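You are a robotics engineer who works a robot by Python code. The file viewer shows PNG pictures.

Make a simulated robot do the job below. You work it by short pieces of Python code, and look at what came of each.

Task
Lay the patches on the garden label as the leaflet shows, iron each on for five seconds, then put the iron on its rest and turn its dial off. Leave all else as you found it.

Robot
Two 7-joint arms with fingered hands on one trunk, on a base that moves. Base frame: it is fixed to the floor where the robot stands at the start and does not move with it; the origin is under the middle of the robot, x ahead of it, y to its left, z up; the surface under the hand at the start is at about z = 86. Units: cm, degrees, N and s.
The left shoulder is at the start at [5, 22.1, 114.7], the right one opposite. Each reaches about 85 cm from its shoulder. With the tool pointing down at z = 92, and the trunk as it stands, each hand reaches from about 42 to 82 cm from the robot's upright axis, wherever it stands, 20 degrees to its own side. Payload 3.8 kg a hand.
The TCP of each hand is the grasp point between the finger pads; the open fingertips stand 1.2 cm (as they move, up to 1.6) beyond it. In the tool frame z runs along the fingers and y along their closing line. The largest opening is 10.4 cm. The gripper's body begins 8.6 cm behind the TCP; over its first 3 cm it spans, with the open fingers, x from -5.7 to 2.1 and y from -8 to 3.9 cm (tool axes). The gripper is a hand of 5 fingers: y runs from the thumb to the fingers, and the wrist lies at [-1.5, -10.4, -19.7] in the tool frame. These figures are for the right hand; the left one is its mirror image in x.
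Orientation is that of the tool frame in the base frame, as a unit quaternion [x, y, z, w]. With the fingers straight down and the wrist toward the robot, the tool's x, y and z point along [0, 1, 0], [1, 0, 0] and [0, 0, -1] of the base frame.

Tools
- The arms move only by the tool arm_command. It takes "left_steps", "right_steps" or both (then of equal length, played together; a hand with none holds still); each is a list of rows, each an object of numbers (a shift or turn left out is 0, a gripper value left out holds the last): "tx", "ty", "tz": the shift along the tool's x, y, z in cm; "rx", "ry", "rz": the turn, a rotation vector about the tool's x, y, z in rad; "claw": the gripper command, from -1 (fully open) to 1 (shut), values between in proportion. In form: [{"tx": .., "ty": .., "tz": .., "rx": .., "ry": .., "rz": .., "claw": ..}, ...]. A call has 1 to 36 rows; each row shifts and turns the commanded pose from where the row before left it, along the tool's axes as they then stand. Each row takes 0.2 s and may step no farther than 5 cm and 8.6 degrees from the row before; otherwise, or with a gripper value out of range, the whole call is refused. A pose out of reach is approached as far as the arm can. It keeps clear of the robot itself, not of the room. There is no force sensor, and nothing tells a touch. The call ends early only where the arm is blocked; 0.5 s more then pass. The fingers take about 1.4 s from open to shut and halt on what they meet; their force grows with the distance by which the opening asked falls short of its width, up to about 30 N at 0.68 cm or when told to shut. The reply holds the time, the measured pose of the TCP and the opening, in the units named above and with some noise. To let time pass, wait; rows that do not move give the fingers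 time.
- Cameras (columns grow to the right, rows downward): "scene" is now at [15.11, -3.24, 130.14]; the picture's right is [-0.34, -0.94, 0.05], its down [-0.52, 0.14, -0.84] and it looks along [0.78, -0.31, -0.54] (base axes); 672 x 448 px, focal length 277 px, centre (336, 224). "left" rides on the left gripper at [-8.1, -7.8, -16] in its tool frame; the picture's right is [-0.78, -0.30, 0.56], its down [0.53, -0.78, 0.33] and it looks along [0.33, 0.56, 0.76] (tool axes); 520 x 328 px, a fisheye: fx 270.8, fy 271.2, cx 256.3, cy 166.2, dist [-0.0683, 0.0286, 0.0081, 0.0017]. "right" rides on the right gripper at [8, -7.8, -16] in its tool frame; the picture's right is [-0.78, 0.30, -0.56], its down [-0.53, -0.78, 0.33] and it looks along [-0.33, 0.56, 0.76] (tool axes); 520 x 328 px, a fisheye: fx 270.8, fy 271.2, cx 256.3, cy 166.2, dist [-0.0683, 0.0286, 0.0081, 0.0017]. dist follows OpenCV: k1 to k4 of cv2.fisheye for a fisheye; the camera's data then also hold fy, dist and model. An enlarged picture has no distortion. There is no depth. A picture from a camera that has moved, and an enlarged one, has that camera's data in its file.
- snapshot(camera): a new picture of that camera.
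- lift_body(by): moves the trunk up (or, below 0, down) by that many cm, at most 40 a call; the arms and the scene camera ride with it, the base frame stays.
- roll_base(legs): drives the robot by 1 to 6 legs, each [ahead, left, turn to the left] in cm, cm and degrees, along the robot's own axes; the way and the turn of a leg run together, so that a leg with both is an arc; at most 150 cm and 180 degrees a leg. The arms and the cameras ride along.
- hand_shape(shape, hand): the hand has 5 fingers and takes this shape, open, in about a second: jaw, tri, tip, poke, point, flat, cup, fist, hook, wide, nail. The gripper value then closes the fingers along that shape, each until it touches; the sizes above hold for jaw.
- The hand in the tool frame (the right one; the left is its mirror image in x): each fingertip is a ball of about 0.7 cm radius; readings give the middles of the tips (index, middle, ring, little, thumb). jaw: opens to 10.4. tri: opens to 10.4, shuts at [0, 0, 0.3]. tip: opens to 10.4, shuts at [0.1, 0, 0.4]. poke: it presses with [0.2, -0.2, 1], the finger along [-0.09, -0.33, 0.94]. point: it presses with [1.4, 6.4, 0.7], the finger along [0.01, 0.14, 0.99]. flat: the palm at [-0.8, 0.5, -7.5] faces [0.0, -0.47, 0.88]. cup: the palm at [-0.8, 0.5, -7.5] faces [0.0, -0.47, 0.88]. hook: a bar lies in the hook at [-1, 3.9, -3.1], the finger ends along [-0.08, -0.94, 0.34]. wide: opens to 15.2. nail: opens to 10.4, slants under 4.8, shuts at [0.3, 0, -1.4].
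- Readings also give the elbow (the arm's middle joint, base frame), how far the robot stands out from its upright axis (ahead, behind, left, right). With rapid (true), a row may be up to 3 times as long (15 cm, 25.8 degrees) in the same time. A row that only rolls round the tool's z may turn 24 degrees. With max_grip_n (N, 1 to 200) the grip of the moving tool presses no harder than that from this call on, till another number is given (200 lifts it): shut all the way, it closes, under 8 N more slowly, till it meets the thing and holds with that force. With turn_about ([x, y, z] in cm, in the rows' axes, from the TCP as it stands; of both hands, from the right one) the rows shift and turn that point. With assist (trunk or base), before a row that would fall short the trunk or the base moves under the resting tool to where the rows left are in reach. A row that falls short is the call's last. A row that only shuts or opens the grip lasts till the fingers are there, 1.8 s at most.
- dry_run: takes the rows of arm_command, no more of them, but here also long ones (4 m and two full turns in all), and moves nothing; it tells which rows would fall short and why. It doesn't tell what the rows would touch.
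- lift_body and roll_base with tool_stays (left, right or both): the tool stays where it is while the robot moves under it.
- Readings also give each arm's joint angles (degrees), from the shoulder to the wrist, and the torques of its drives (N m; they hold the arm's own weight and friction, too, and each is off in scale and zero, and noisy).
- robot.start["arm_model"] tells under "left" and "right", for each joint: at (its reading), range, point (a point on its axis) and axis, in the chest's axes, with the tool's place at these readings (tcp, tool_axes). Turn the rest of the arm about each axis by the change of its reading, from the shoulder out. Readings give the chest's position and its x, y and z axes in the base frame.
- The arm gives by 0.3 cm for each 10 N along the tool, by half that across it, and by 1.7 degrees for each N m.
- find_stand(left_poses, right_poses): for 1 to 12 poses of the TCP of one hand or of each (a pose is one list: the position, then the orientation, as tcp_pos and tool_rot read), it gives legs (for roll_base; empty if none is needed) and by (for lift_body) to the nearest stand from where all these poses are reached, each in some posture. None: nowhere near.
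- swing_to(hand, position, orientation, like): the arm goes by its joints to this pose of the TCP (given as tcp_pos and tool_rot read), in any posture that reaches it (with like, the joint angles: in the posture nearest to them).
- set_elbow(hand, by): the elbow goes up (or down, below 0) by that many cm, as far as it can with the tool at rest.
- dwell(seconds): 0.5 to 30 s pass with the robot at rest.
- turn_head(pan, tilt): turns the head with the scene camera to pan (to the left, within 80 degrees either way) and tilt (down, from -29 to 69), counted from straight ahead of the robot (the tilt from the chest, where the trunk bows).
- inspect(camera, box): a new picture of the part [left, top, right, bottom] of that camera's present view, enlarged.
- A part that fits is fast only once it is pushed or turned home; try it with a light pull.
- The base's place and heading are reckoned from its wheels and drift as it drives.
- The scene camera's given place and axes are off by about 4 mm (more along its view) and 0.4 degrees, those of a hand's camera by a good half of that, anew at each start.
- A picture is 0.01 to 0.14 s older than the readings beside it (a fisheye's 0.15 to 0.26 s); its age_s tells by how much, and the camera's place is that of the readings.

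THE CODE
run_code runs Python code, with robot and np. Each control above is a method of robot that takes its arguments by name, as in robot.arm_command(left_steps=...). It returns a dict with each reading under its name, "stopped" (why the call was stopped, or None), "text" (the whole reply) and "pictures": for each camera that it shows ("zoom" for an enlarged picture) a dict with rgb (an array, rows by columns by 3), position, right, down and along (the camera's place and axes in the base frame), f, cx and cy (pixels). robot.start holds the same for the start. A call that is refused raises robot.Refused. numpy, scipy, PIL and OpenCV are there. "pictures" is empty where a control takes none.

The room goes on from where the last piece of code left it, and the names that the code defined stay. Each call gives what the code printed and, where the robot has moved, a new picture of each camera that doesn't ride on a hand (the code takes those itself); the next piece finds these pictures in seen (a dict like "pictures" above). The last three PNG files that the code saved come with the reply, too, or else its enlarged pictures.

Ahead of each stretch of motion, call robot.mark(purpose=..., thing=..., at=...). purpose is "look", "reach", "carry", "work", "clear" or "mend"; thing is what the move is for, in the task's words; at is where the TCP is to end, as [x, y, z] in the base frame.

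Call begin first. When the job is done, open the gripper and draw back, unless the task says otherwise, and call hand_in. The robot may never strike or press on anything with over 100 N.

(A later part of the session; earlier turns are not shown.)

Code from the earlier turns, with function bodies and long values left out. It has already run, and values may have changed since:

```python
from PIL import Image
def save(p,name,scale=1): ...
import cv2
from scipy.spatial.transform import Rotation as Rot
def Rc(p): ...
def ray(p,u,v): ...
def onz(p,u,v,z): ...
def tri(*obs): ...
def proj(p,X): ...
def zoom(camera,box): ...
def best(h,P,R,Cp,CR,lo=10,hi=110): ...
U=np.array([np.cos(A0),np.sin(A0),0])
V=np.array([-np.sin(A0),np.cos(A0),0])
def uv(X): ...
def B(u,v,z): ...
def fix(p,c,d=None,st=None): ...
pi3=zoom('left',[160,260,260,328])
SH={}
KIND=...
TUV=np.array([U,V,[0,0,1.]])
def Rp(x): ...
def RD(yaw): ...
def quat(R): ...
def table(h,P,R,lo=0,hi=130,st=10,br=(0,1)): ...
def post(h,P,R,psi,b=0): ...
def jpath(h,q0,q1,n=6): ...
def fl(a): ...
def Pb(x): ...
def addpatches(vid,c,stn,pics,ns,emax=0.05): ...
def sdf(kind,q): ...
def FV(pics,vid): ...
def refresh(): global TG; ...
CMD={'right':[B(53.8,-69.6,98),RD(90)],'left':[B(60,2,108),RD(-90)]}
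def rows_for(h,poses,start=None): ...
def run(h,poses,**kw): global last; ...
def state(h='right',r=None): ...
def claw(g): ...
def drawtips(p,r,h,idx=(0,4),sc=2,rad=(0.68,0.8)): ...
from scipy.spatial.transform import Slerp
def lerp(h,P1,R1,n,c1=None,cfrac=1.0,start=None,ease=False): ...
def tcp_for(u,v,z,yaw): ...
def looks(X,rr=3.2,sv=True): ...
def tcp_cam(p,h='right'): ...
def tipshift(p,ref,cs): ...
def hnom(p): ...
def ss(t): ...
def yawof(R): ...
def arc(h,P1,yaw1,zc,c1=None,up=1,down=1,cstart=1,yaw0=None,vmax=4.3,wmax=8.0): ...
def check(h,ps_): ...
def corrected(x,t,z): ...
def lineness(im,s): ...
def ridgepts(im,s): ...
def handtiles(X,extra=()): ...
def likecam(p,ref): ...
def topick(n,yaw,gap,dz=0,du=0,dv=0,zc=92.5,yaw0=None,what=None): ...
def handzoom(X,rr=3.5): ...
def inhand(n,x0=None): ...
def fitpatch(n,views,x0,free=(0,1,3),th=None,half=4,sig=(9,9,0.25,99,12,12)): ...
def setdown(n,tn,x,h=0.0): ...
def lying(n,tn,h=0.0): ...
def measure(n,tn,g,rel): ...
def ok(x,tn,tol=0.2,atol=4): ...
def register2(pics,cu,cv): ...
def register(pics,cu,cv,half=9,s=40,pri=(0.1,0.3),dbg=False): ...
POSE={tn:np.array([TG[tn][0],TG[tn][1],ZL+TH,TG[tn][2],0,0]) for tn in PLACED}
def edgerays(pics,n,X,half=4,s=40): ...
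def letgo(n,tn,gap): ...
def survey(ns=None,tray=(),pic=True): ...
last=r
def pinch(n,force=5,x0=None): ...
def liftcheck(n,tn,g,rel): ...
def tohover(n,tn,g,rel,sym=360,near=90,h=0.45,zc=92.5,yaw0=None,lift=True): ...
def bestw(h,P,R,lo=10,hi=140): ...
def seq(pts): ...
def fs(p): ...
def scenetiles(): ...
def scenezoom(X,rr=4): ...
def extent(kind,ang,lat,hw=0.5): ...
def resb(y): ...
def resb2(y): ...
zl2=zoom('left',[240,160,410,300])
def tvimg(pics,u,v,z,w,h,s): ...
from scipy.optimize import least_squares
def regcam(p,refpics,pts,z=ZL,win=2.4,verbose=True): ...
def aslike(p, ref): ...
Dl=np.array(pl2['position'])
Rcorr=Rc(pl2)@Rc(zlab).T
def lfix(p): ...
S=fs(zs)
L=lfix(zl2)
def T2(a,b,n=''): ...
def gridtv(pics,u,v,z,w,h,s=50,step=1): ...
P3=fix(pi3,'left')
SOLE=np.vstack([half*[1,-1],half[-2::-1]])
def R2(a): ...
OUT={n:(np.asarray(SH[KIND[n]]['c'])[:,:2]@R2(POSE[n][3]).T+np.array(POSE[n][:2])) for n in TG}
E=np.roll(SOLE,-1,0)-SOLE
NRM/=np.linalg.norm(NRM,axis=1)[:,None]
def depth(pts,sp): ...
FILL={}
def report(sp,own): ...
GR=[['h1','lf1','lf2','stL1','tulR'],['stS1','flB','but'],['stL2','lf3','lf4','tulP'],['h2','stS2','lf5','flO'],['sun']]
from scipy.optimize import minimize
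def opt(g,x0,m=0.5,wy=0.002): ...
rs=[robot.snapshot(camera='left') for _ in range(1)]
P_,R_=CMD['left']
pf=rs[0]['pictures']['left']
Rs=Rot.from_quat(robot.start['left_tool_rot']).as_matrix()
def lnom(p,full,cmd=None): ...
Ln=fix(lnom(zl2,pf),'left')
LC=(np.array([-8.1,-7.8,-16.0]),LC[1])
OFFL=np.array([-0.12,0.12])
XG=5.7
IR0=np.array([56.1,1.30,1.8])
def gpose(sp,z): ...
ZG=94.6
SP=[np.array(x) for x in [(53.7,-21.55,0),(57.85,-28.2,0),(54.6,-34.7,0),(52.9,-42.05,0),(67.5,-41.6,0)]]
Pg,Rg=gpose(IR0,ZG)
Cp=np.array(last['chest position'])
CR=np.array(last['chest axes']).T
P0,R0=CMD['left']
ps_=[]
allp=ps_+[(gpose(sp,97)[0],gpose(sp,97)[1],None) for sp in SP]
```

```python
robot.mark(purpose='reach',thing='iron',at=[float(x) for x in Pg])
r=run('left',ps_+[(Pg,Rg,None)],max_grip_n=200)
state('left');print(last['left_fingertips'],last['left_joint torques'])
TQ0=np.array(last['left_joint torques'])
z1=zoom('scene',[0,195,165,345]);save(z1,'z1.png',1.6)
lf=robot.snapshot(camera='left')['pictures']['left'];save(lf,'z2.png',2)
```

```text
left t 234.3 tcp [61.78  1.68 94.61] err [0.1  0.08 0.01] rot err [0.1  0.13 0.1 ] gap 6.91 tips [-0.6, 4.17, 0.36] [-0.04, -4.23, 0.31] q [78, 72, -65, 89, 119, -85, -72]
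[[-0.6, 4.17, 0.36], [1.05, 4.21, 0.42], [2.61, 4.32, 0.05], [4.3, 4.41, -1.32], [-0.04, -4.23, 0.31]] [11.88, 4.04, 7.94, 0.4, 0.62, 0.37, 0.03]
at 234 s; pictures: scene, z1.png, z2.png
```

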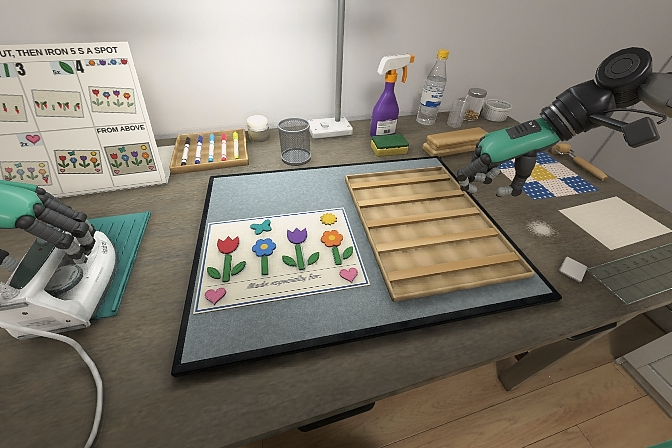

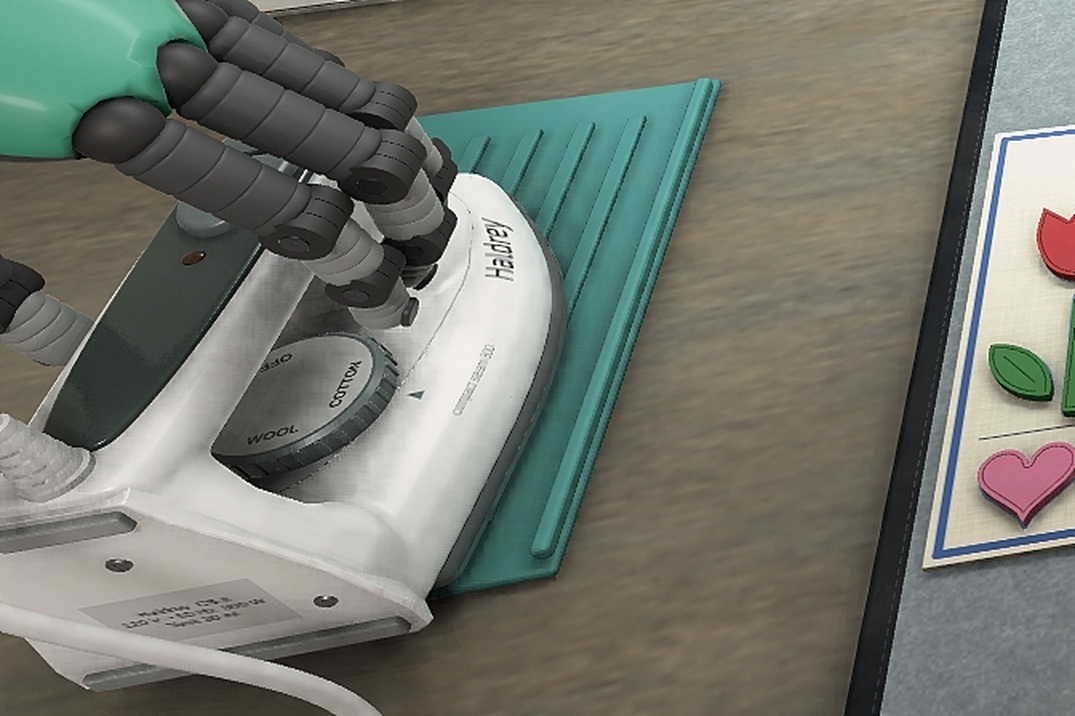

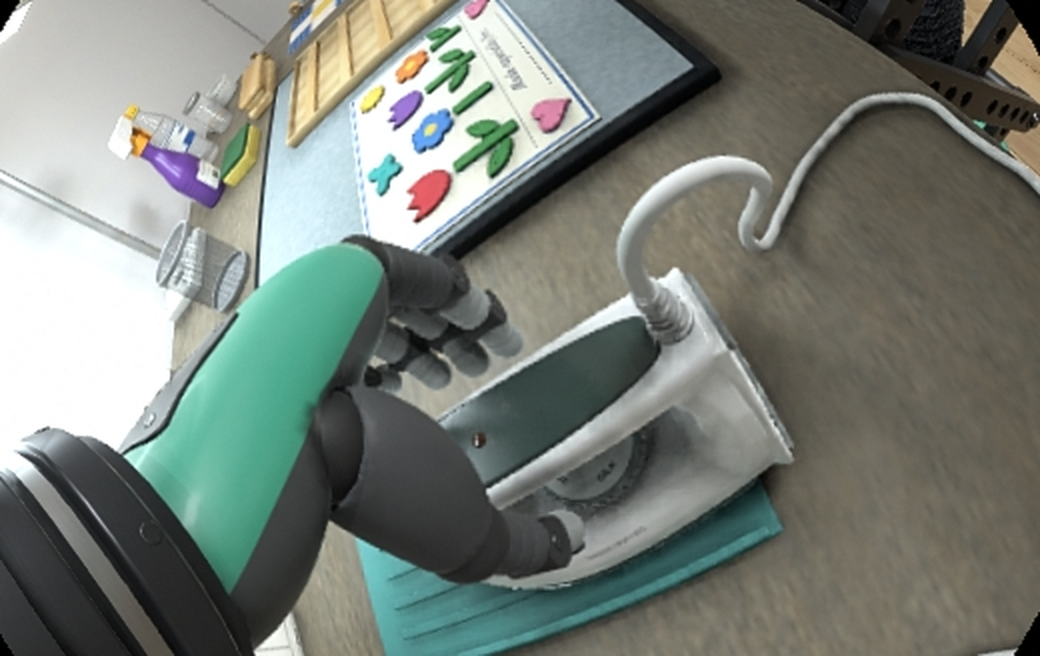

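```python
BOXI=[215,120,405,290]
ref0=zoom('left',BOXI);save(ref0,'z1.png',1.8)
zq=zoom('left',[262,205,332,265]);save(zq,'z2.png',1.6)
lf0=robot.snapshot(camera='left')['pictures']['left']
Lq=fix(lnom(zq,lf0),'left');Lr=fix(lnom(ref0,lf0),'left')
Image.fromarray(np.hstack([gridtv([Lq],61,1.5,91.46,9,9,70),gridtv([Lr],60,1.5,96.45,9,9,70)])).save('z3.png')
```

```text
at 234 s; pictures: z1.png, z2.png, z3.png
```

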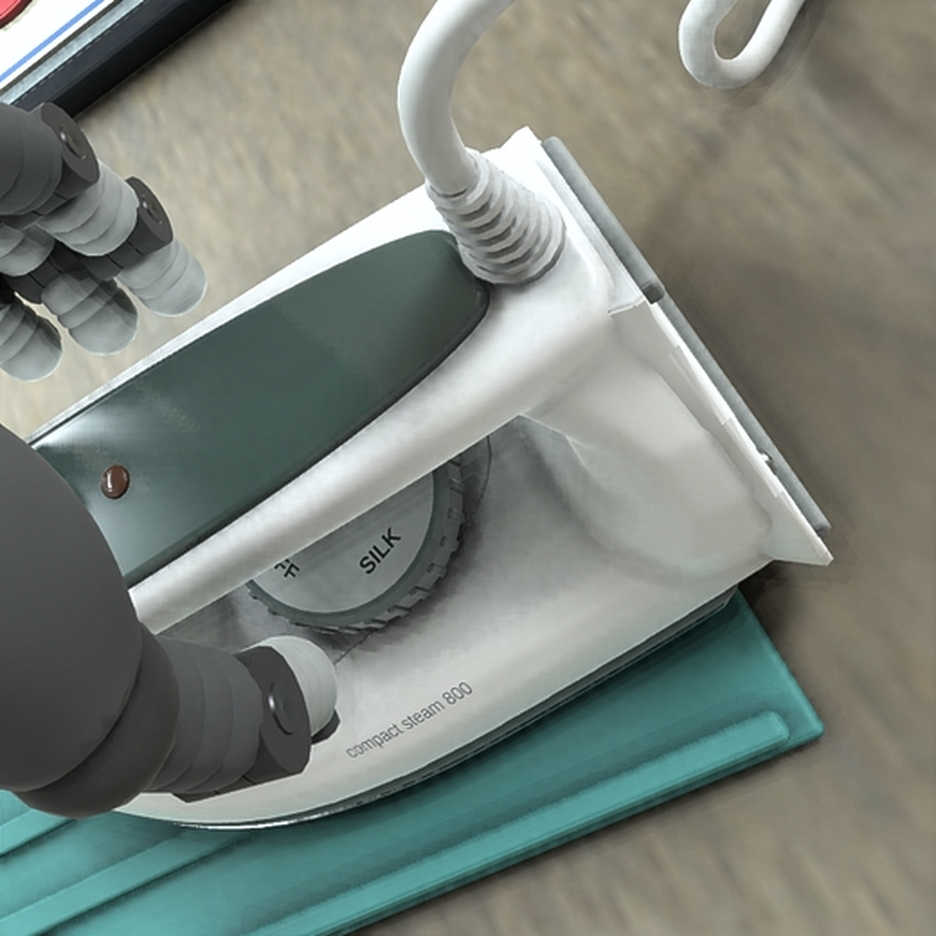

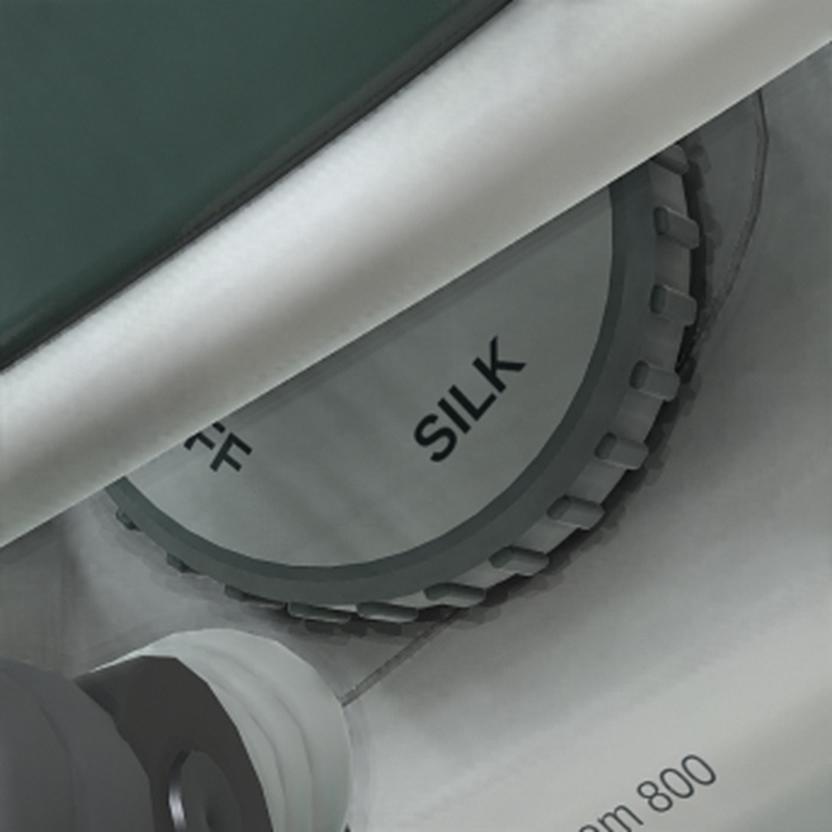

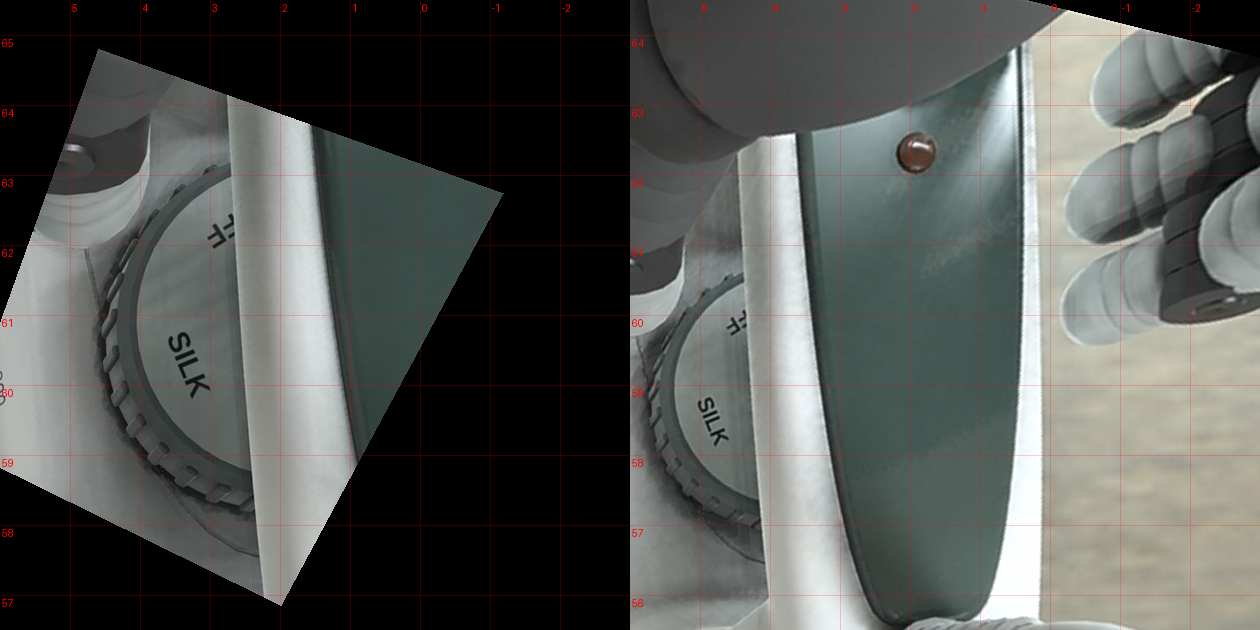

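```python
r=run('left',[(Pg,Rg,1.0)])
state('left');print(last['left_fingertips'],last['left_joint torques'])
z1=zoom('scene',[0,195,165,345]);save(z1,'z1.png',1.6)
ref1=zoom('left',BOXI);save(ref1,'z2.png',1.8)
```

```text
left t 237.4 tcp [61.8   1.38 94.57] err [ 0.13 -0.22 -0.03] rot err [0.21 0.14 0.22] gap 2.65 tips [-0.5, 1.92, 0.32] [-0.25, -2.01, 0.23] q [78, 72, -64, 90, 119, -85, -72]
[[-0.5, 1.92, 0.32], [1.05, 1.69, 0.23], [2.8, 2.0, -0.06], [4.22, 2.24, -1.13], [-0.25, -2.01, 0.23]] [15.64, 3.25, 10.59, 0.18, 1.41, 0.42, 0.09]
at 237 s; pictures: scene, z1.png, z2.png
```

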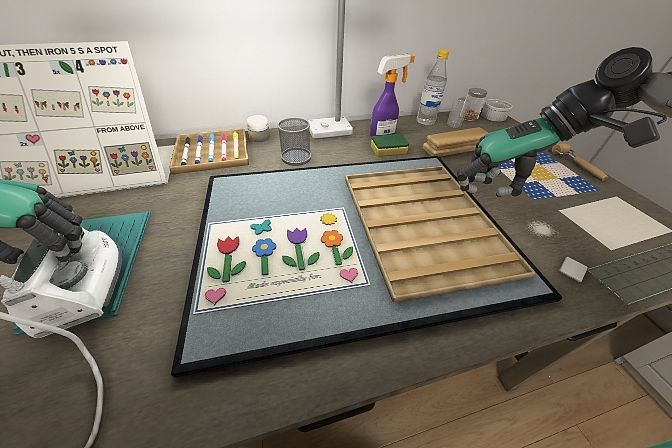

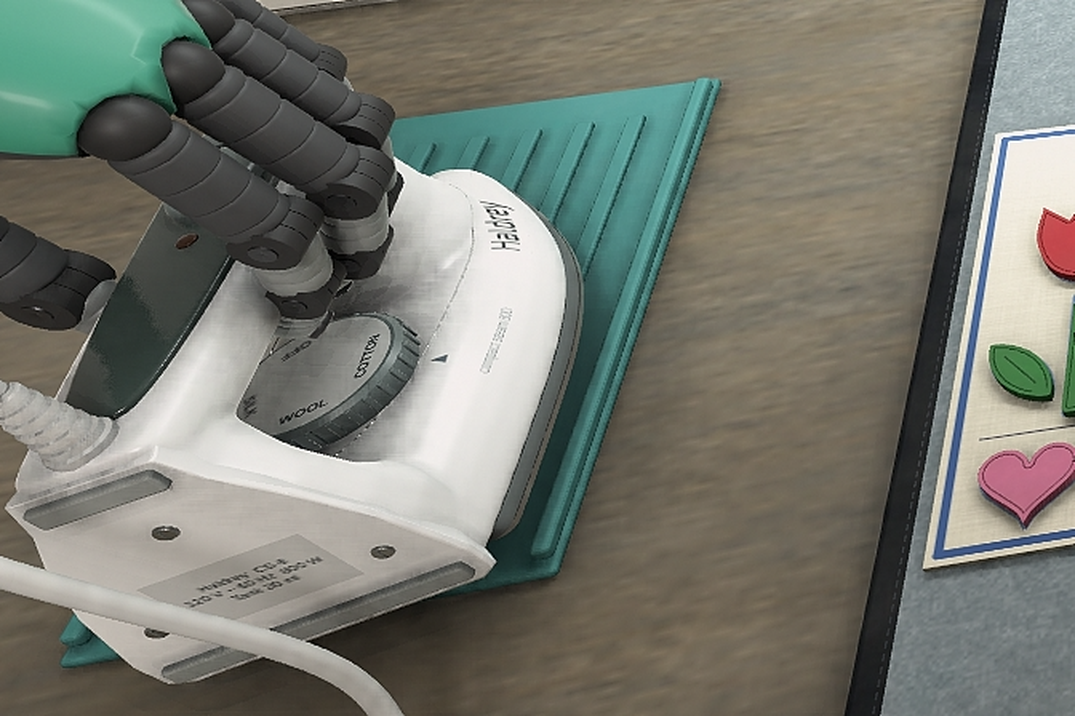

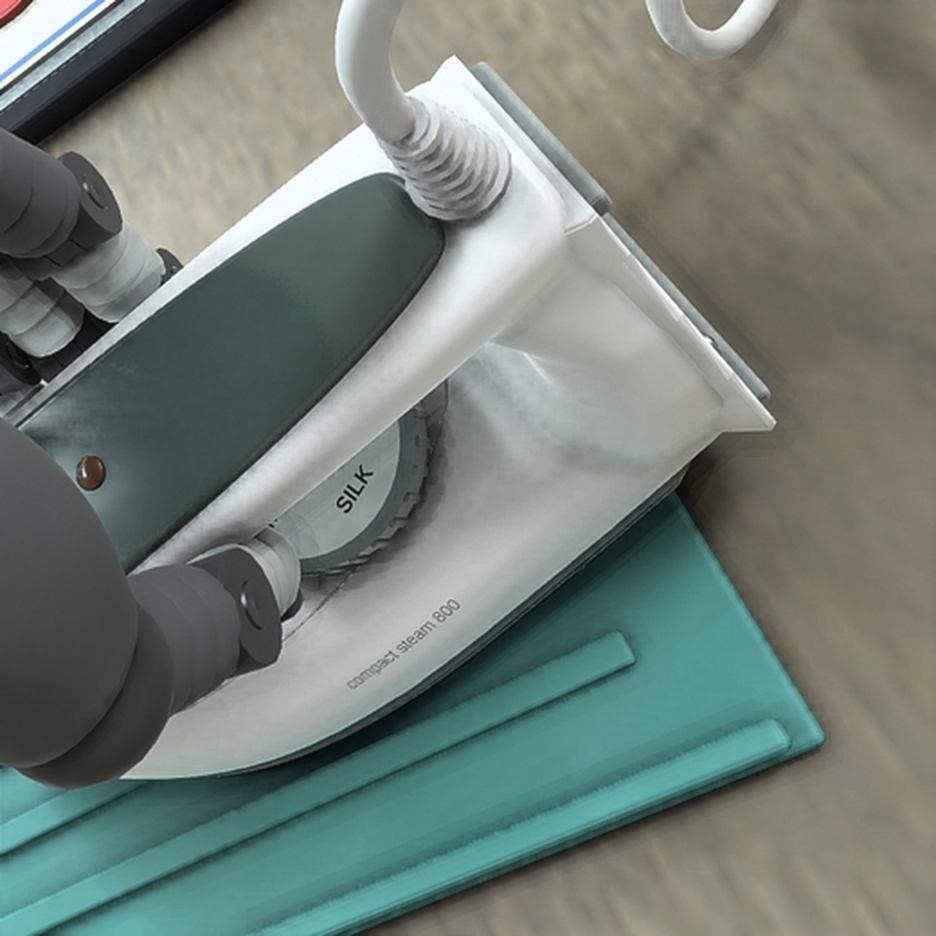

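```python
z1b=z1
# reference views of the iron as it lay: S (scale 1.8), P3 = pi3, L, ref0
def crop(p,x,y,r=30,k=5):
    a=np.asarray(p['rgb']).astype(np.uint8);a=cv2.copyMakeBorder(a,r,r,r,r,cv2.BORDER_CONSTANT)
    M=np.float32([[k,0,-(x+r)*k+r*k],[0,k,-(y+r)*k+r*k]]);o=cv2.warpAffine(a,M,(2*r*k,2*r*k),flags=cv2.INTER_CUBIC)
    cv2.drawMarker(o,(r*k,r*k),(255,0,0),cv2.MARKER_CROSS,14,1);return o
save(pi3,'z1.png',2.2)
save(S,'z2.png',2.2)
save(z1b,'z3.png',2.2)
```

```text
at 237 s; pictures: z1.png, z2.png, z3.png
```

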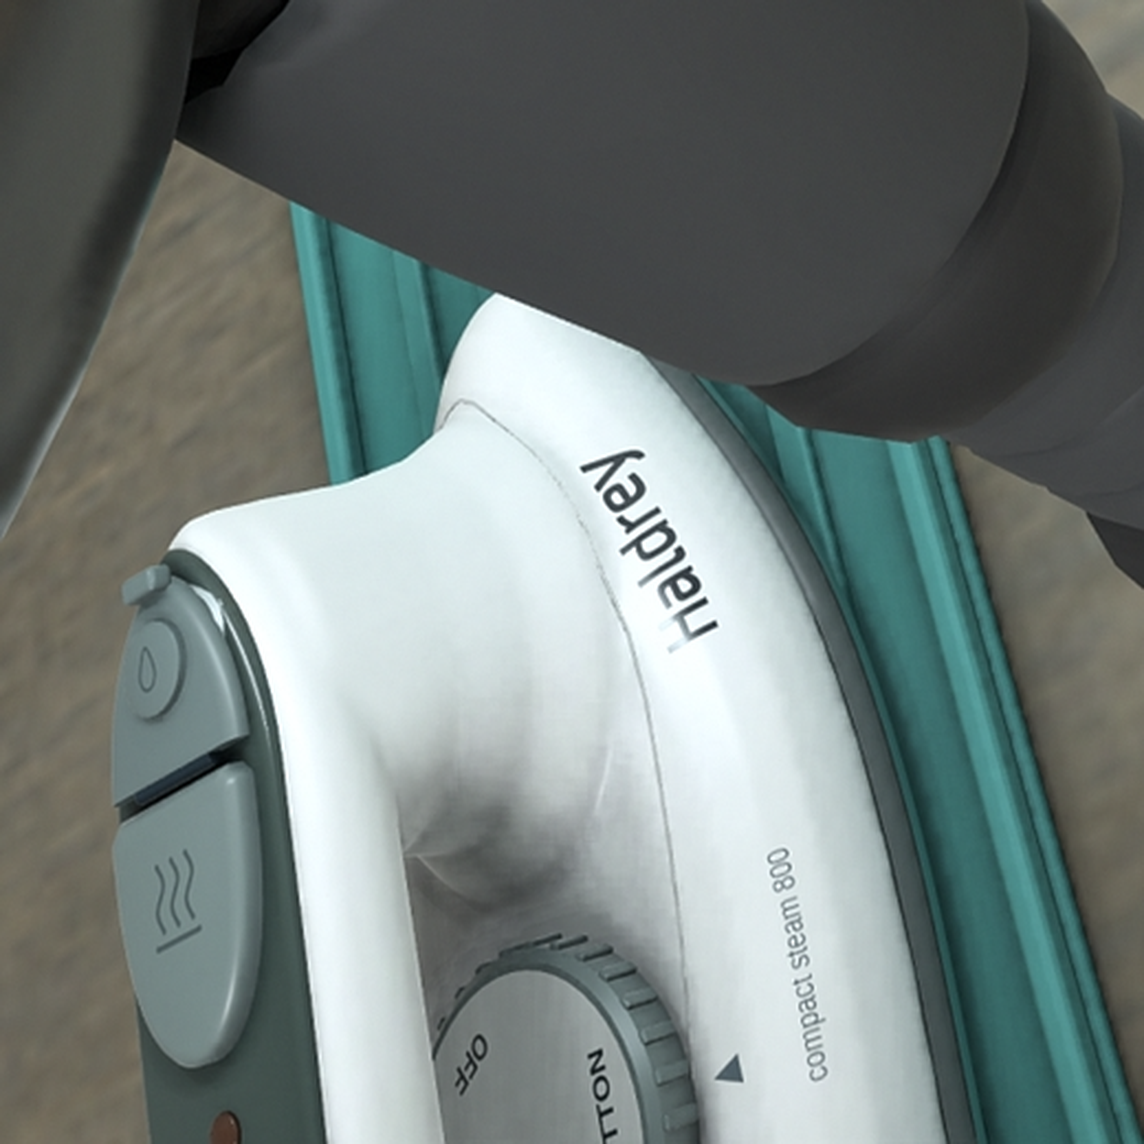

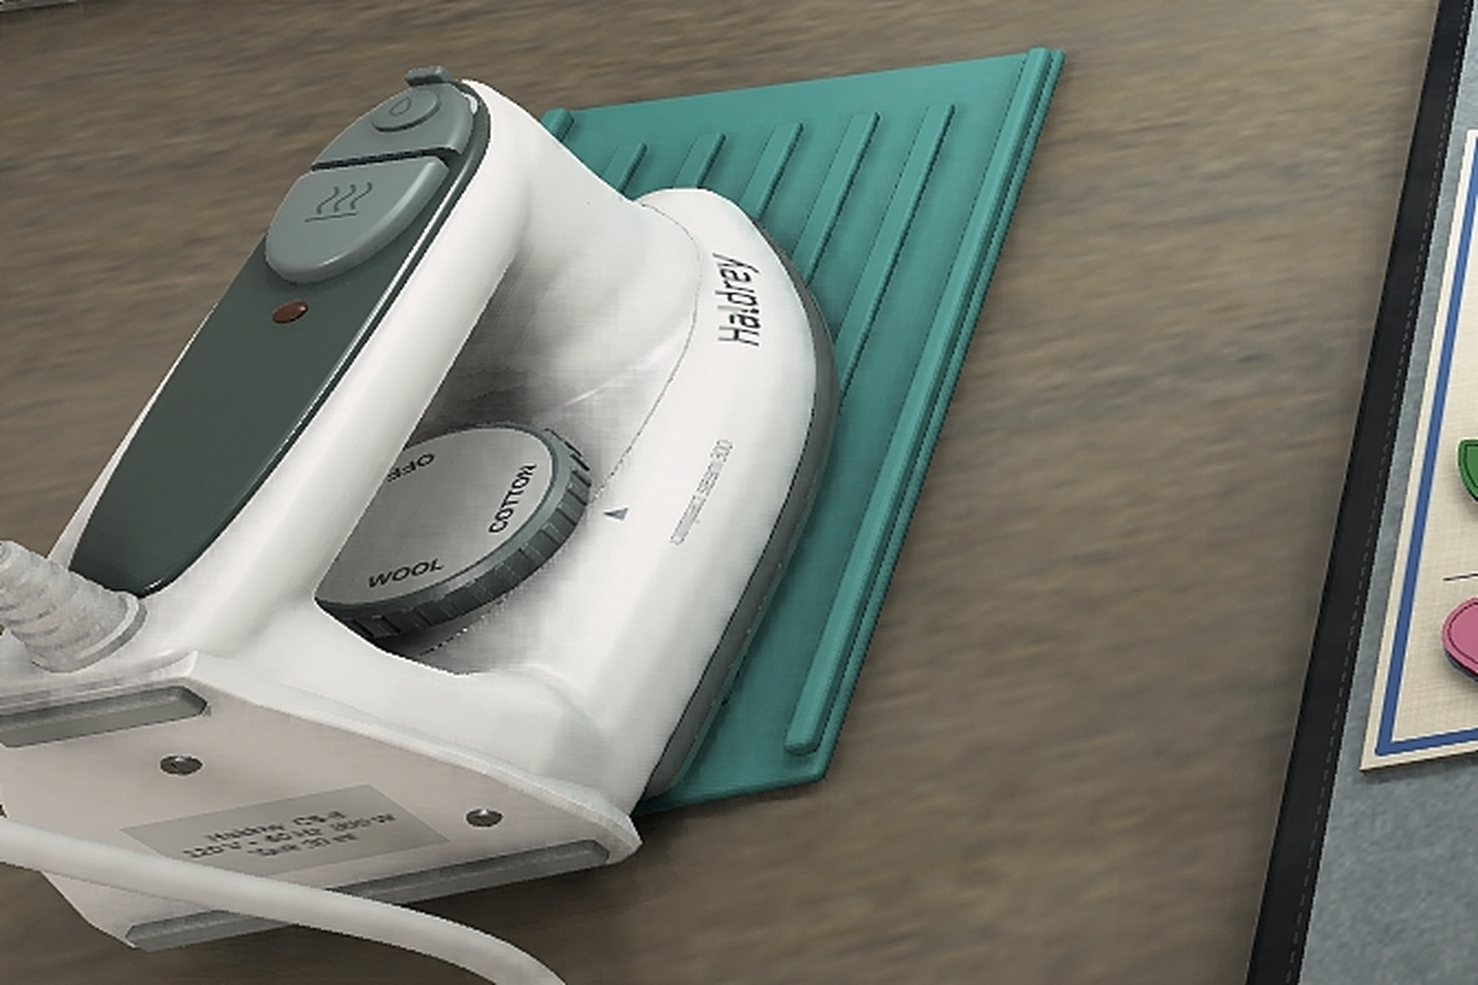

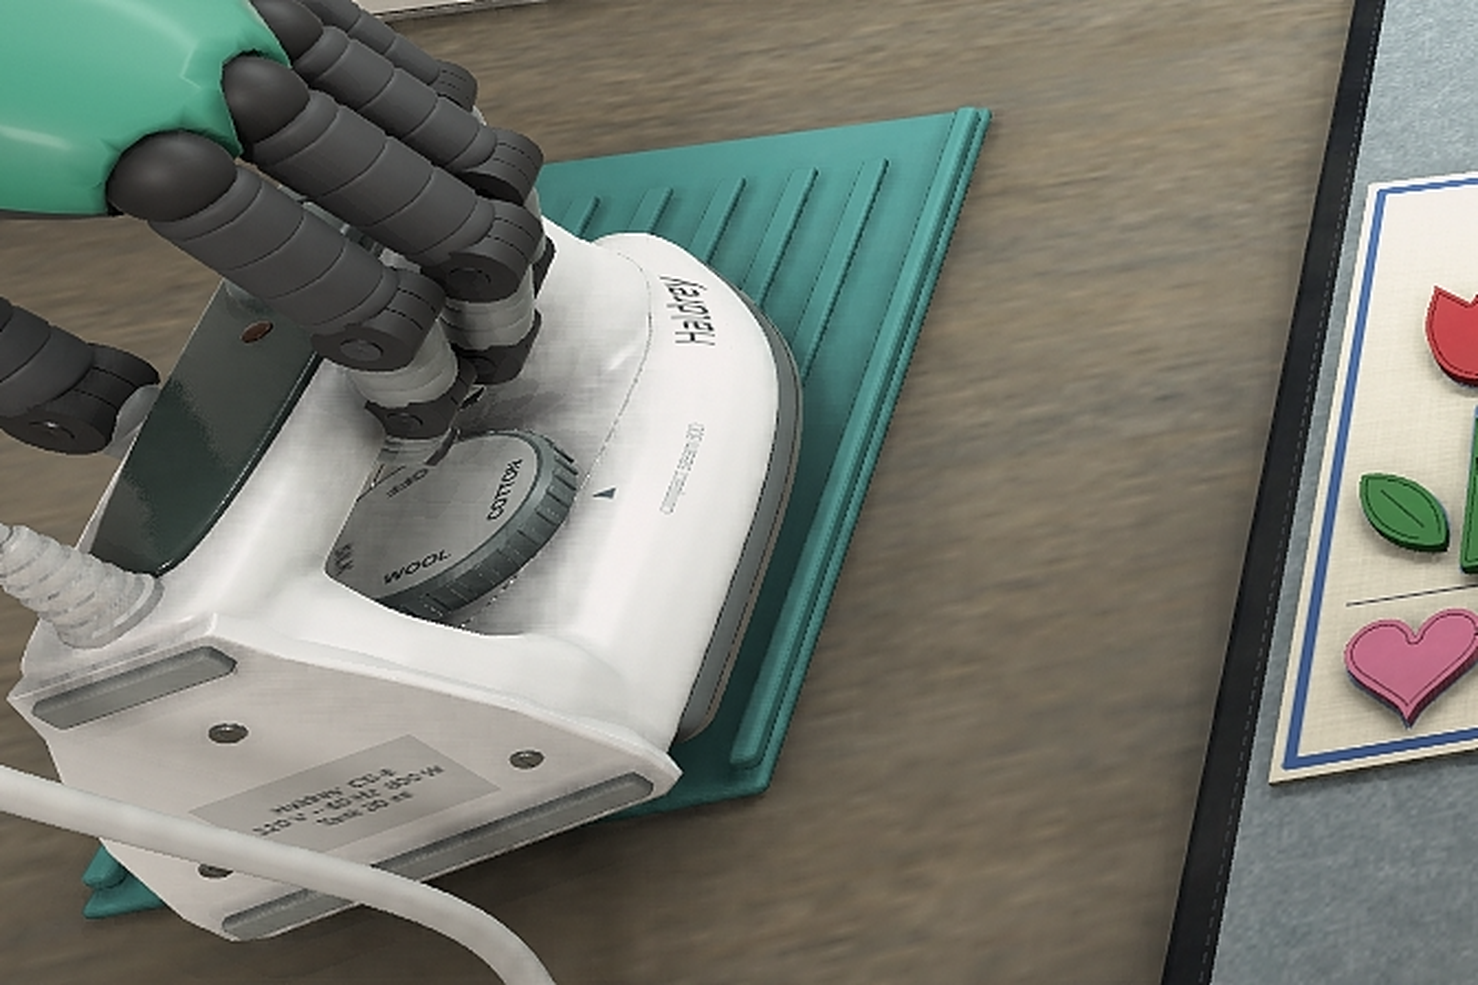

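```python
def px(a,s): return np.array(a,float)/s
OB={'S':{k:px(v,2.2) for k,v in dict(lamp=(290,312),steam=(331,217),drop=(401,108),H=(757,343),y=(716,256),ptr=(619,515),cR=(677,541),oR=(727,444),O=(426,459),N=(529,471),scU=(181,764),scR=(484,817),pTR=(362,785),pBR=(450,840),pTL=(121,829)).items()},
 'P3':{k:px(v,2.2) for k,v in dict(lamp=(225,1127),steam=(178,938),drop=(147,672),H=(718,628),y=(583,467),ptr=(732,1072),cR=(818,1077),oR=(777,855),O=(481,1047),N=(597,1058)).items()},
 'L':{k:px(v,1.8) for k,v in dict(lamp=(271,455),steam=(189,499),heelL=(744,495),cL=(415,634),oL=(497,587),footL=(628,340),Ss=(426,503),Ks=(443,483)).items()},
 'L0':{k:px(v,1.8) for k,v in dict(lamp=(115,482),heelL=(831,562),cL=(350,752),oL=(467,688),footL=(655,295),Ss=(367,566),Ks=(393,537)).items()}}
CAMS={'S':S,'P3':P3,'L':L,'L0':Lr}
ax=R2(1.8)@[1,0];AX=ax[0]*U+ax[1]*V;AY=np.cross([0,0,1],AX);O0=B(56.1,1.30,87.0);RI0=np.c_[AX,AY,[0,0,1]]
toI=lambda X:RI0.T@(X-O0)
keys=sorted({k for o in OB.values() for k in o})
def onplane(p,q,P0,n):
    o,d=ray(p,*q);return o+d*((P0-o)@n)/(d@n)
scU=onplane(S,OB['S']['scU'],O0,AY);print('upper screw',toI(scU))
X0={}
for k in keys:
    ob=[(CAMS[c],*OB[c][k]) for c in OB if k in OB[c]]
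    X0[k]=tri(*ob)[0] if len(ob)>1 else onplane(S,OB['S'][k],scU,AX)
def resb(x):
    cs=dict(CAMS);cs['P3']=fix(P3,'left',x[:6]);cs['L0']=fix(Lr,'left',x[6:12]);X=dict(zip(keys,x[12:].reshape(-1,3)));e=[]
    for c in OB:
        for k,q in OB[c].items(): e+=list((proj(cs[c],X[k])[0]-q)/0.8)
    I={k:toI(X[k]) for k in keys}
    e+=[I[k][1]/0.08 for k in('lamp','steam','drop','scU')]
    e+=[(I[k][0]-I['scU'][0]-(0.05 if k[0]=='p' else 0))/0.05 for k in('scR','pTR','pBR','pTL')]
    e+=list((I['cR']*[1,-1,1]-I['oL'])/0.1)+list((I['oR']*[1,-1,1]-I['cL'])/0.1)
    e+=[(I[k][2]-I['N'][2])/0.05 for k in('O','Ss','Ks')]
    return np.r_[e,x[:3]/0.2,x[3:6]/0.3,x[6:9]/0.2,x[9:12]/0.3]
rb=least_squares(resb,np.r_[np.zeros(12),np.array([X0[k] for k in keys]).ravel()])
print(rb.x[:12],np.abs(rb.fun).max())
MI={k:toI(x) for k,x in zip(keys,rb.x[12:].reshape(-1,3))}
for k in keys: print(k,MI[k],end='; ')
L0c=fix(Lr,'left',rb.x[6:12])
def ironpose(obs,x0=None,prior=None):
    """obs: list of (cam,{key:px}); returns origin (rear edge centre of the sole) and rotation"""
    def res(x):
        R=TUV.T@Rot.from_euler('xyz',x[3:],degrees=True).as_matrix();O=B(*x[:3]);e=[]
        for p,o in obs:
            for k,q in o.items(): e+=list(proj(p,O+R@MI[k])[0]-q)
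        return np.array(e)
    r=least_squares(res,np.array([56.1,1.3,87,0,0,1.8]) if x0 is None else x0);print('u,v,z,roll,pitch,yaw',r.x,'rms',np.sqrt(np.mean(r.fun**2)).round(2),'max',np.abs(r.fun).max().round(1))
    return r.x
print();print(TUV@U,TUV@V)
o1={k:px(v,2.2) for k,v in dict(lamp=(257,332),H=(712,342),y=(668,279),ptr=(606,493),cR=(668,510),oR=(697,427),N=(513,467),scU=(228,733),scR=(527,759),pTR=(412,735),pBR=(501,790),pTL=(190,808)).items()}
o2={k:px(v,1.8) for k,v in dict(lamp=(90,472),heelL=(774,428),cL=(351,685),oL=(455,604),footL=(601,207),Ss=(345,505),Ks=(366,474)).items()}
xs=ironpose([(fs(z1b),o1)]);xl=ironpose([(L0c,o2)]);xb=ironpose([(fs(z1b),o1),(L0c,o2)])
```

```text
upper screw [-1.85  0.    6.5 ]
[ 0.02 -0.03  0.06  0.03  0.04  0.14 -0.33 -0.12  0.06  0.03 -0.16  0.16] 1.6443414496630153
H [10.59 -3.87  2.7 ]; Ks [4.23 1.48 4.53]; N [ 5.9  -1.67  4.53]; O [6.66 0.54 4.55]; Ss [4.91 1.72 4.53]; cL [7.37 4.2  2.81]; cR [ 4.67 -4.05  2.83]; drop [12.12 -0.01 10.02]; footL [-2.04  1.45  8.33]; heelL [-1.88  4.62  2.46]; lamp [6.61 0.05 9.47]; oL [4.68 4.06 2.82]; oR [ 7.39 -4.18  2.81]; pBR [-1.8  -1.94  2.49]; pTL [-1.8   2.05  4.8 ]; pTR [-1.8  -1.81  4.82]; ptr [ 5.12 -3.11  3.49]; scR [-1.85 -2.9   3.12]; scU [-1.85  0.    6.5 ]; steam [8.86 0.06 9.9 ]; y [13.69 -2.13  2.99]; 
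[ 1. -0.  0.] [-0.  1.  0.]
u,v,z,roll,pitch,yaw [56.12 -1.07 87.96 -8.03  2.17  8.77] rms 1.14 max 3.1
u,v,z,roll,pitch,yaw [56.22 -1.04 87.81 -8.79  1.38  8.7 ] rms 0.51 max 1.0
u,v,z,roll,pitch,yaw [56.19 -1.03 87.85 -8.61  1.87  8.57] rms 1.14 max 3.5
at 237 s; pictures: none, as the robot has not moved
```

```python
def Rof(x): return TUV.T@Rot.from_euler('xyz',x[3:],degrees=True).as_matrix()
def sethold(x):
    global HO,HR
    P_,R_=CMD['left'];HO=R_.T@(B(*x[:3])-P_);HR=R_.T@Rof(x)
def hpose(x):
    """tool pose that puts the iron at x=(u,v,z,roll,pitch,yaw)"""
    x=np.array(x,float);R=Rof(x)@HR.T;return B(*x[:3])-R@HO,R
sethold(xb);print(HO)
P1,R1=hpose([55.2,-0.8,91.6,0,0,0]);print(uv(P1),uv(Pg))
sl=Slerp([0,1],Rot.from_matrix([Rg,R1]))
ps_=[]
for fz,fr in [(0.1,0.08),(0.3,0.28),(0.58,0.58),(0.85,0.86),(1,1)]:
    P=Pg+(P1-Pg)*fr;P[2]=Pg[2]+(P1[2]-Pg[2])*fz;ps_.append((P,sl(fr).as_matrix(),None))
    R=sl(fr).as_matrix();pts=(P+R@HO)+(R@HR@np.c_[SOLE,np.zeros(len(SOLE))].T).T;print(pts[:,2].min().round(2),end=' ')
allp=ps_+[(*hpose([sp[0],sp[1],88.4,0,0,sp[2]]),None) for sp in SP]
print(robot.dry_run(left_steps=rows_for('left',allp))['text'])
robot.mark(purpose='carry',thing='iron',at=[float(x) for x in hpose([SP[0][0],SP[0][1],88.43,0,0,0])[0]])
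r=run('left',ps_+[(P1,R1,None)])
state('left');print(last['left_fingertips'],last['left_joint torques'])
z1=zoom('scene',[0,175,195,320]);save(z1,'z1.png',2.2)
ref2=zoom('left',BOXI);save(ref2,'z2.png',1.8)
```

```text
[-5.57  2.46  6.75]
[60.8  -0.08 98.73] [61.68  1.6  94.6 ]
87.33 88.27 89.61 90.89 91.6 every row is in reach
left fingertips at the last pose, as now bent (base frame): [[62.0, -56.7, 95.0], [63.5, -57.2, 95.0], [64.9, -57.9, 95.4], [66.2, -58.8, 96.4], [63.5, -53.2, 95.6]]
left t 239.8 tcp [60.88 -0.04 98.71] err [ 0.08  0.03 -0.02] rot err [-0.15  0.08 -0.01] gap 2.48 tips [-0.44, 1.72, 0.26] [-0.11, -2.17, 0.22] q [84, 69, -63, 94, 113, -94, -69]
[[-0.44, 1.72, 0.26], [1.05, 1.69, 0.23], [2.67, 1.98, 0.04], [4.35, 2.15, -1.27], [-0.11, -2.17, 0.22]] [16.3, 2.6, 10.19, -0.12, 0.95, 0.29, 0.1]
at 240 s; pictures: scene, z1.png, z2.png
```

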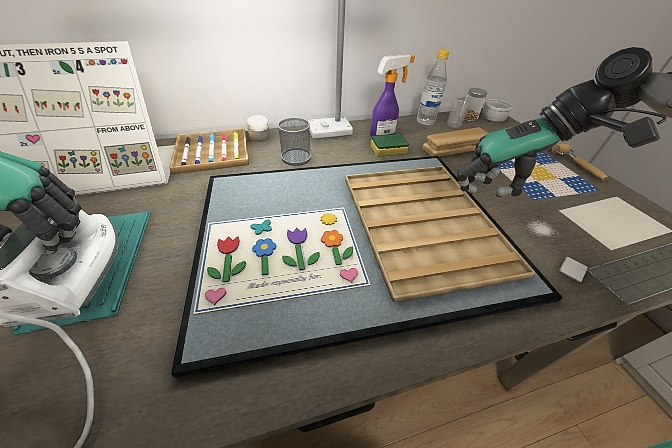

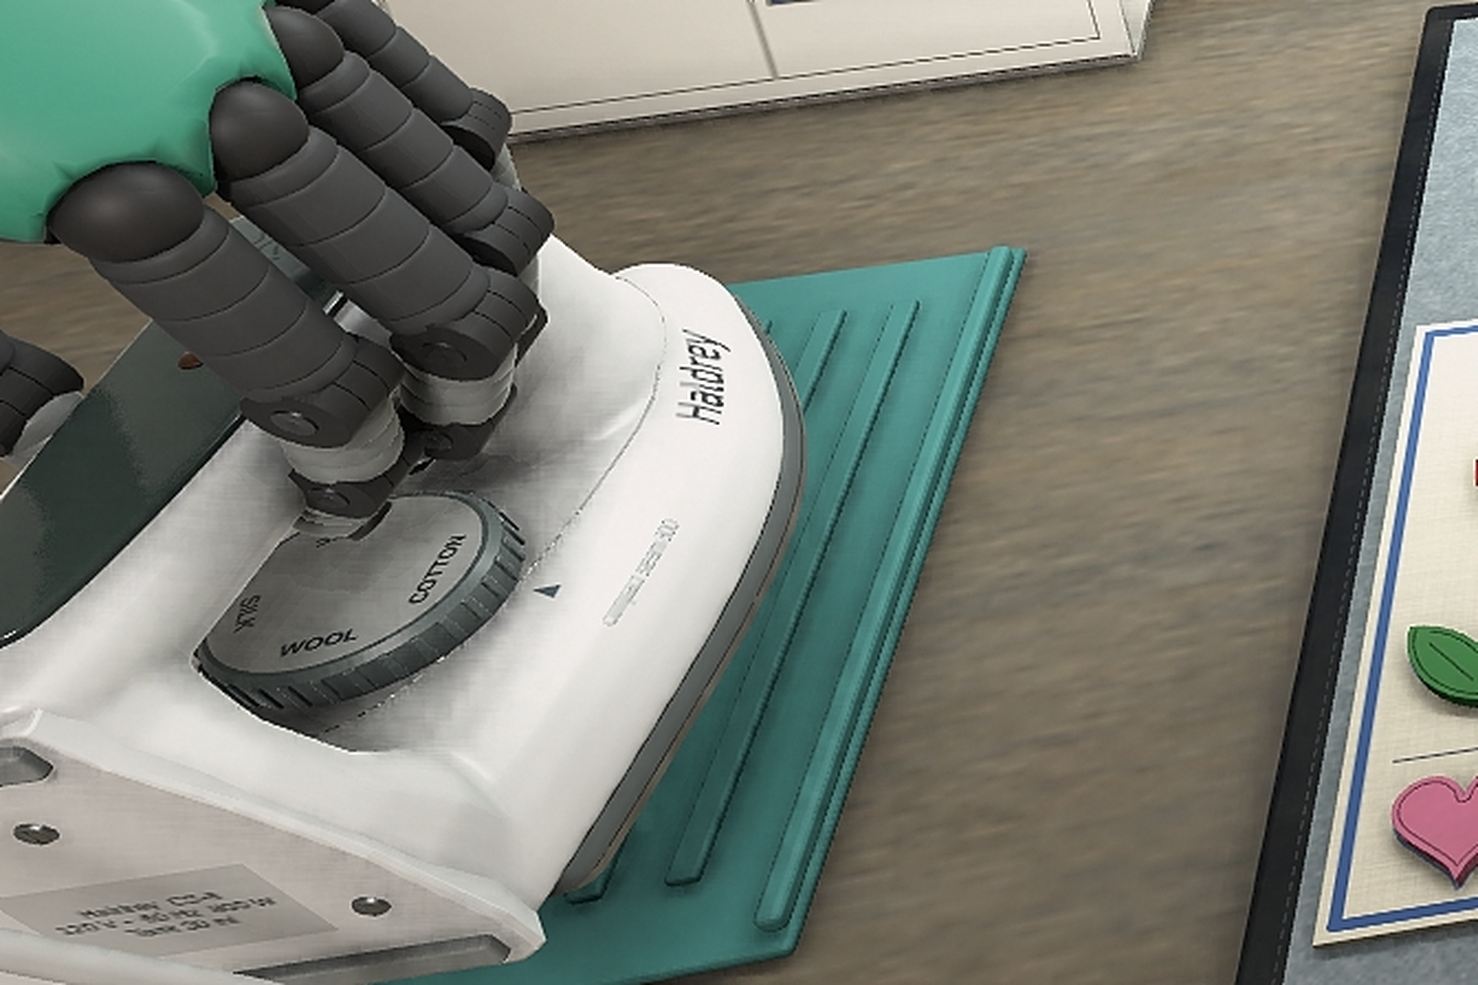

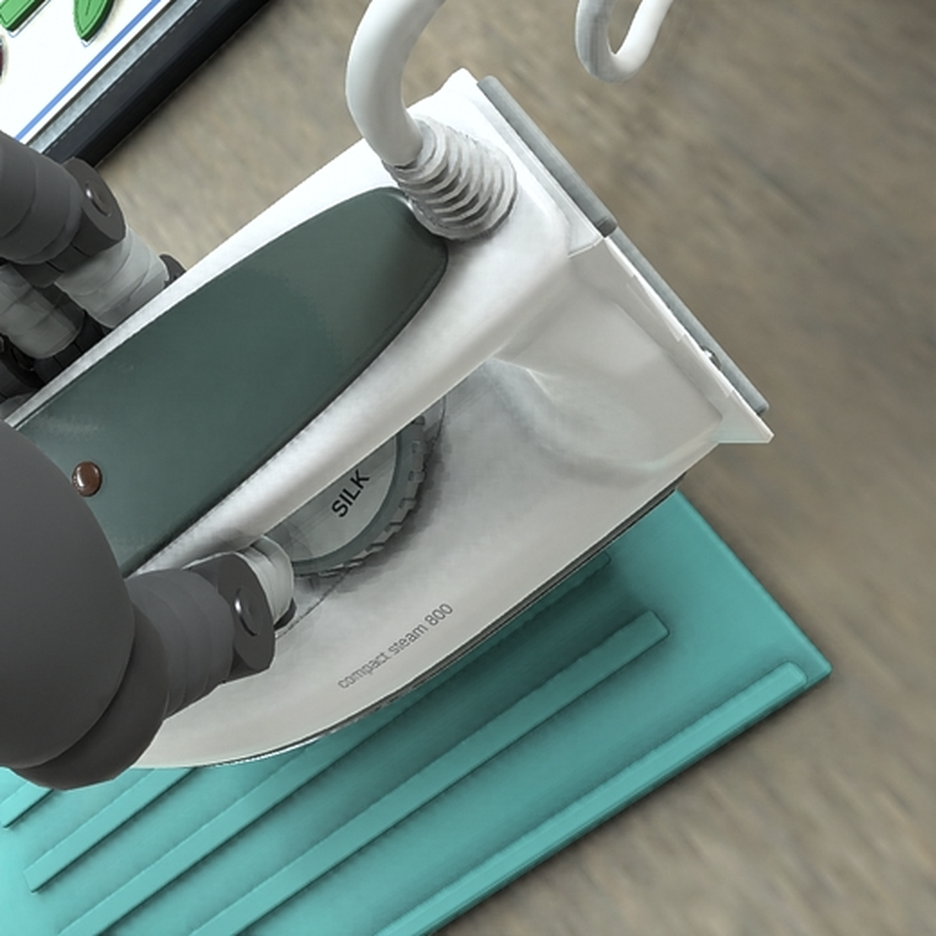

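```python
LCAL=(Rg.T@(np.array(L0c['position'])-Pg),Rg.T@Rc(L0c))
def lcam(p):
    P_,R_=CMD['left'];q=dict(p);R=R_@LCAL[1];q.update(position=P_+R_@LCAL[0],right=R[:,0],down=R[:,1],along=R[:,2]);return q
def gray(p): return cv2.cvtColor(np.asarray(p['rgb']).astype(np.uint8),cv2.COLOR_RGB2GRAY).astype(np.float32)
def track(pa,oa,pb,guess=None,r=9,sr=16,th=0.6):
    A=gray(pa);Bm=gray(pb);out={}
    for k,q in oa.items():
        g=q if guess is None else guess[k]
        t=cv2.getRectSubPix(A,(2*r+1,2*r+1),tuple(map(float,q)));w=cv2.getRectSubPix(Bm,(2*(r+sr)+1,2*(r+sr)+1),tuple(map(float,g)))
        m=cv2.matchTemplate(w,t,cv2.TM_CCOEFF_NORMED);_,mx,_,(x,y)=cv2.minMaxLoc(m)
        if mx>th and 0<x<2*sr and 0<y<2*sr:
            dx=0.5*(m[y,x-1]-m[y,x+1])/(m[y,x-1]-2*mx+m[y,x+1]);dy=0.5*(m[y-1,x]-m[y+1,x])/(m[y-1,x]-2*mx+m[y+1,x])
            out[k]=g+[x+dx-sr,y+dy-sr]
        else: print('lost',k,round(mx,2),end='; ')
    return out
o2n=track(ref1,o2,ref2);print({k:(v*1.8).round(1) for k,v in o2n.items()})
o1n={k:px(v,2.2) for k,v in dict(H=(719,421),y=(683,333),ptr=(549,591),cR=(610,621),oR=(672,523),N=(454,540),scU=(36,833),scR=(371,905),pTR=(228,863),pBR=(337,931)).items()}
x0=np.array([55.2,-0.8,91.6,0,0,0])
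xs=ironpose([(fs(z1),o1n)],x0);xl=ironpose([(lcam(ref2),o2n)],x0);xb=ironpose([(fs(z1),o1n),(lcam(ref2),o2n)],x0)
```

```text
{'lamp': array([ 85.8, 479.6]), 'heelL': array([771.1, 440.3]), 'cL': array([342.1, 684.8]), 'oL': array([447.6, 607.7]), 'footL': array([604.2, 227.3]), 'Ss': array([340.4, 508.9]), 'Ks': array([362.5, 478.9])}
u,v,z,roll,pitch,yaw [54.94 -0.86 92.03 -1.94  0.73 -1.38] rms 0.77 max 2.3
u,v,z,roll,pitch,yaw [55.27 -0.77 91.66 -1.45 -0.07 -1.5 ] rms 0.56 max 1.2
u,v,z,roll,pitch,yaw [55.14 -0.69 91.9  -1.57  0.41 -1.91] rms 1.27 max 4.7
at 240 s; pictures: none, as the robot has not moved
```

```python
sethold(np.array([55.18,-0.77,91.8,-1.6,0.25,-1.55]))
def ipath(xs_): return [(*hpose(x),None) for x in xs_]
xa=np.array([55.18,-0.77,91.8,-1.6,0.25,-1.55]);xh=np.array([SP[0][0],SP[0][1],89.6,0,0,0])
w=np.array([1,2.3,3.3,3.6,3.6,3.2,2.3,1.2,0.4]);s_=np.cumsum(w)/w.sum()
zz=[91.9,92,92,91.9,91.6,91.2,90.6,90.0,89.6]
xs_=[]
for s1,z in zip(s_,zz):
    x=xa+(xh-xa)*s1;x[2]=z;x[3:]=xa[3:]*max(0,1-1.5*s1);xs_.append(x)
r=run('left',ipath(xs_+[xh]))
state('left');print(last['left_fingertips'],last['left_joint torques'],last['chest position'])
z1=zoom('scene',[140,190,320,350]);save(z1,'z1.png',2.2)
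ref3=zoom('left',BOXI)
lf=robot.snapshot(camera='left')['pictures']['left'];save(lf,'z2.png',2)
o2n3=track(ref2,o2n,ref3);xl=ironpose([(lcam(ref3),o2n3)],xh)
```

```text
left t 242.1 tcp [ 59.3  -20.86  96.5 ] err [ 0.04  0.04 -0.08] rot err [-0.16  0.33 -0.29] gap 2.42 tips [-0.44, 1.72, 0.26] [-0.08, -1.94, 0.21] q [86, 48, -69, 106, 101, -82, -39]
[[-0.44, 1.72, 0.26], [1.08, 1.75, 0.32], [2.68, 1.94, -0.04], [4.39, 2.16, -1.13], [-0.08, -1.94, 0.21]] [17.39, 1.15, 10.84, 0.81, 0.68, 1.01, -0.01] [8.61, -33.91, 115.15]
u,v,z,roll,pitch,yaw [ 53.69 -21.64  89.61  -0.61   0.82  -0.05] rms 0.6 max 1.4
at 242 s; pictures: scene, z1.png, z2.png
```

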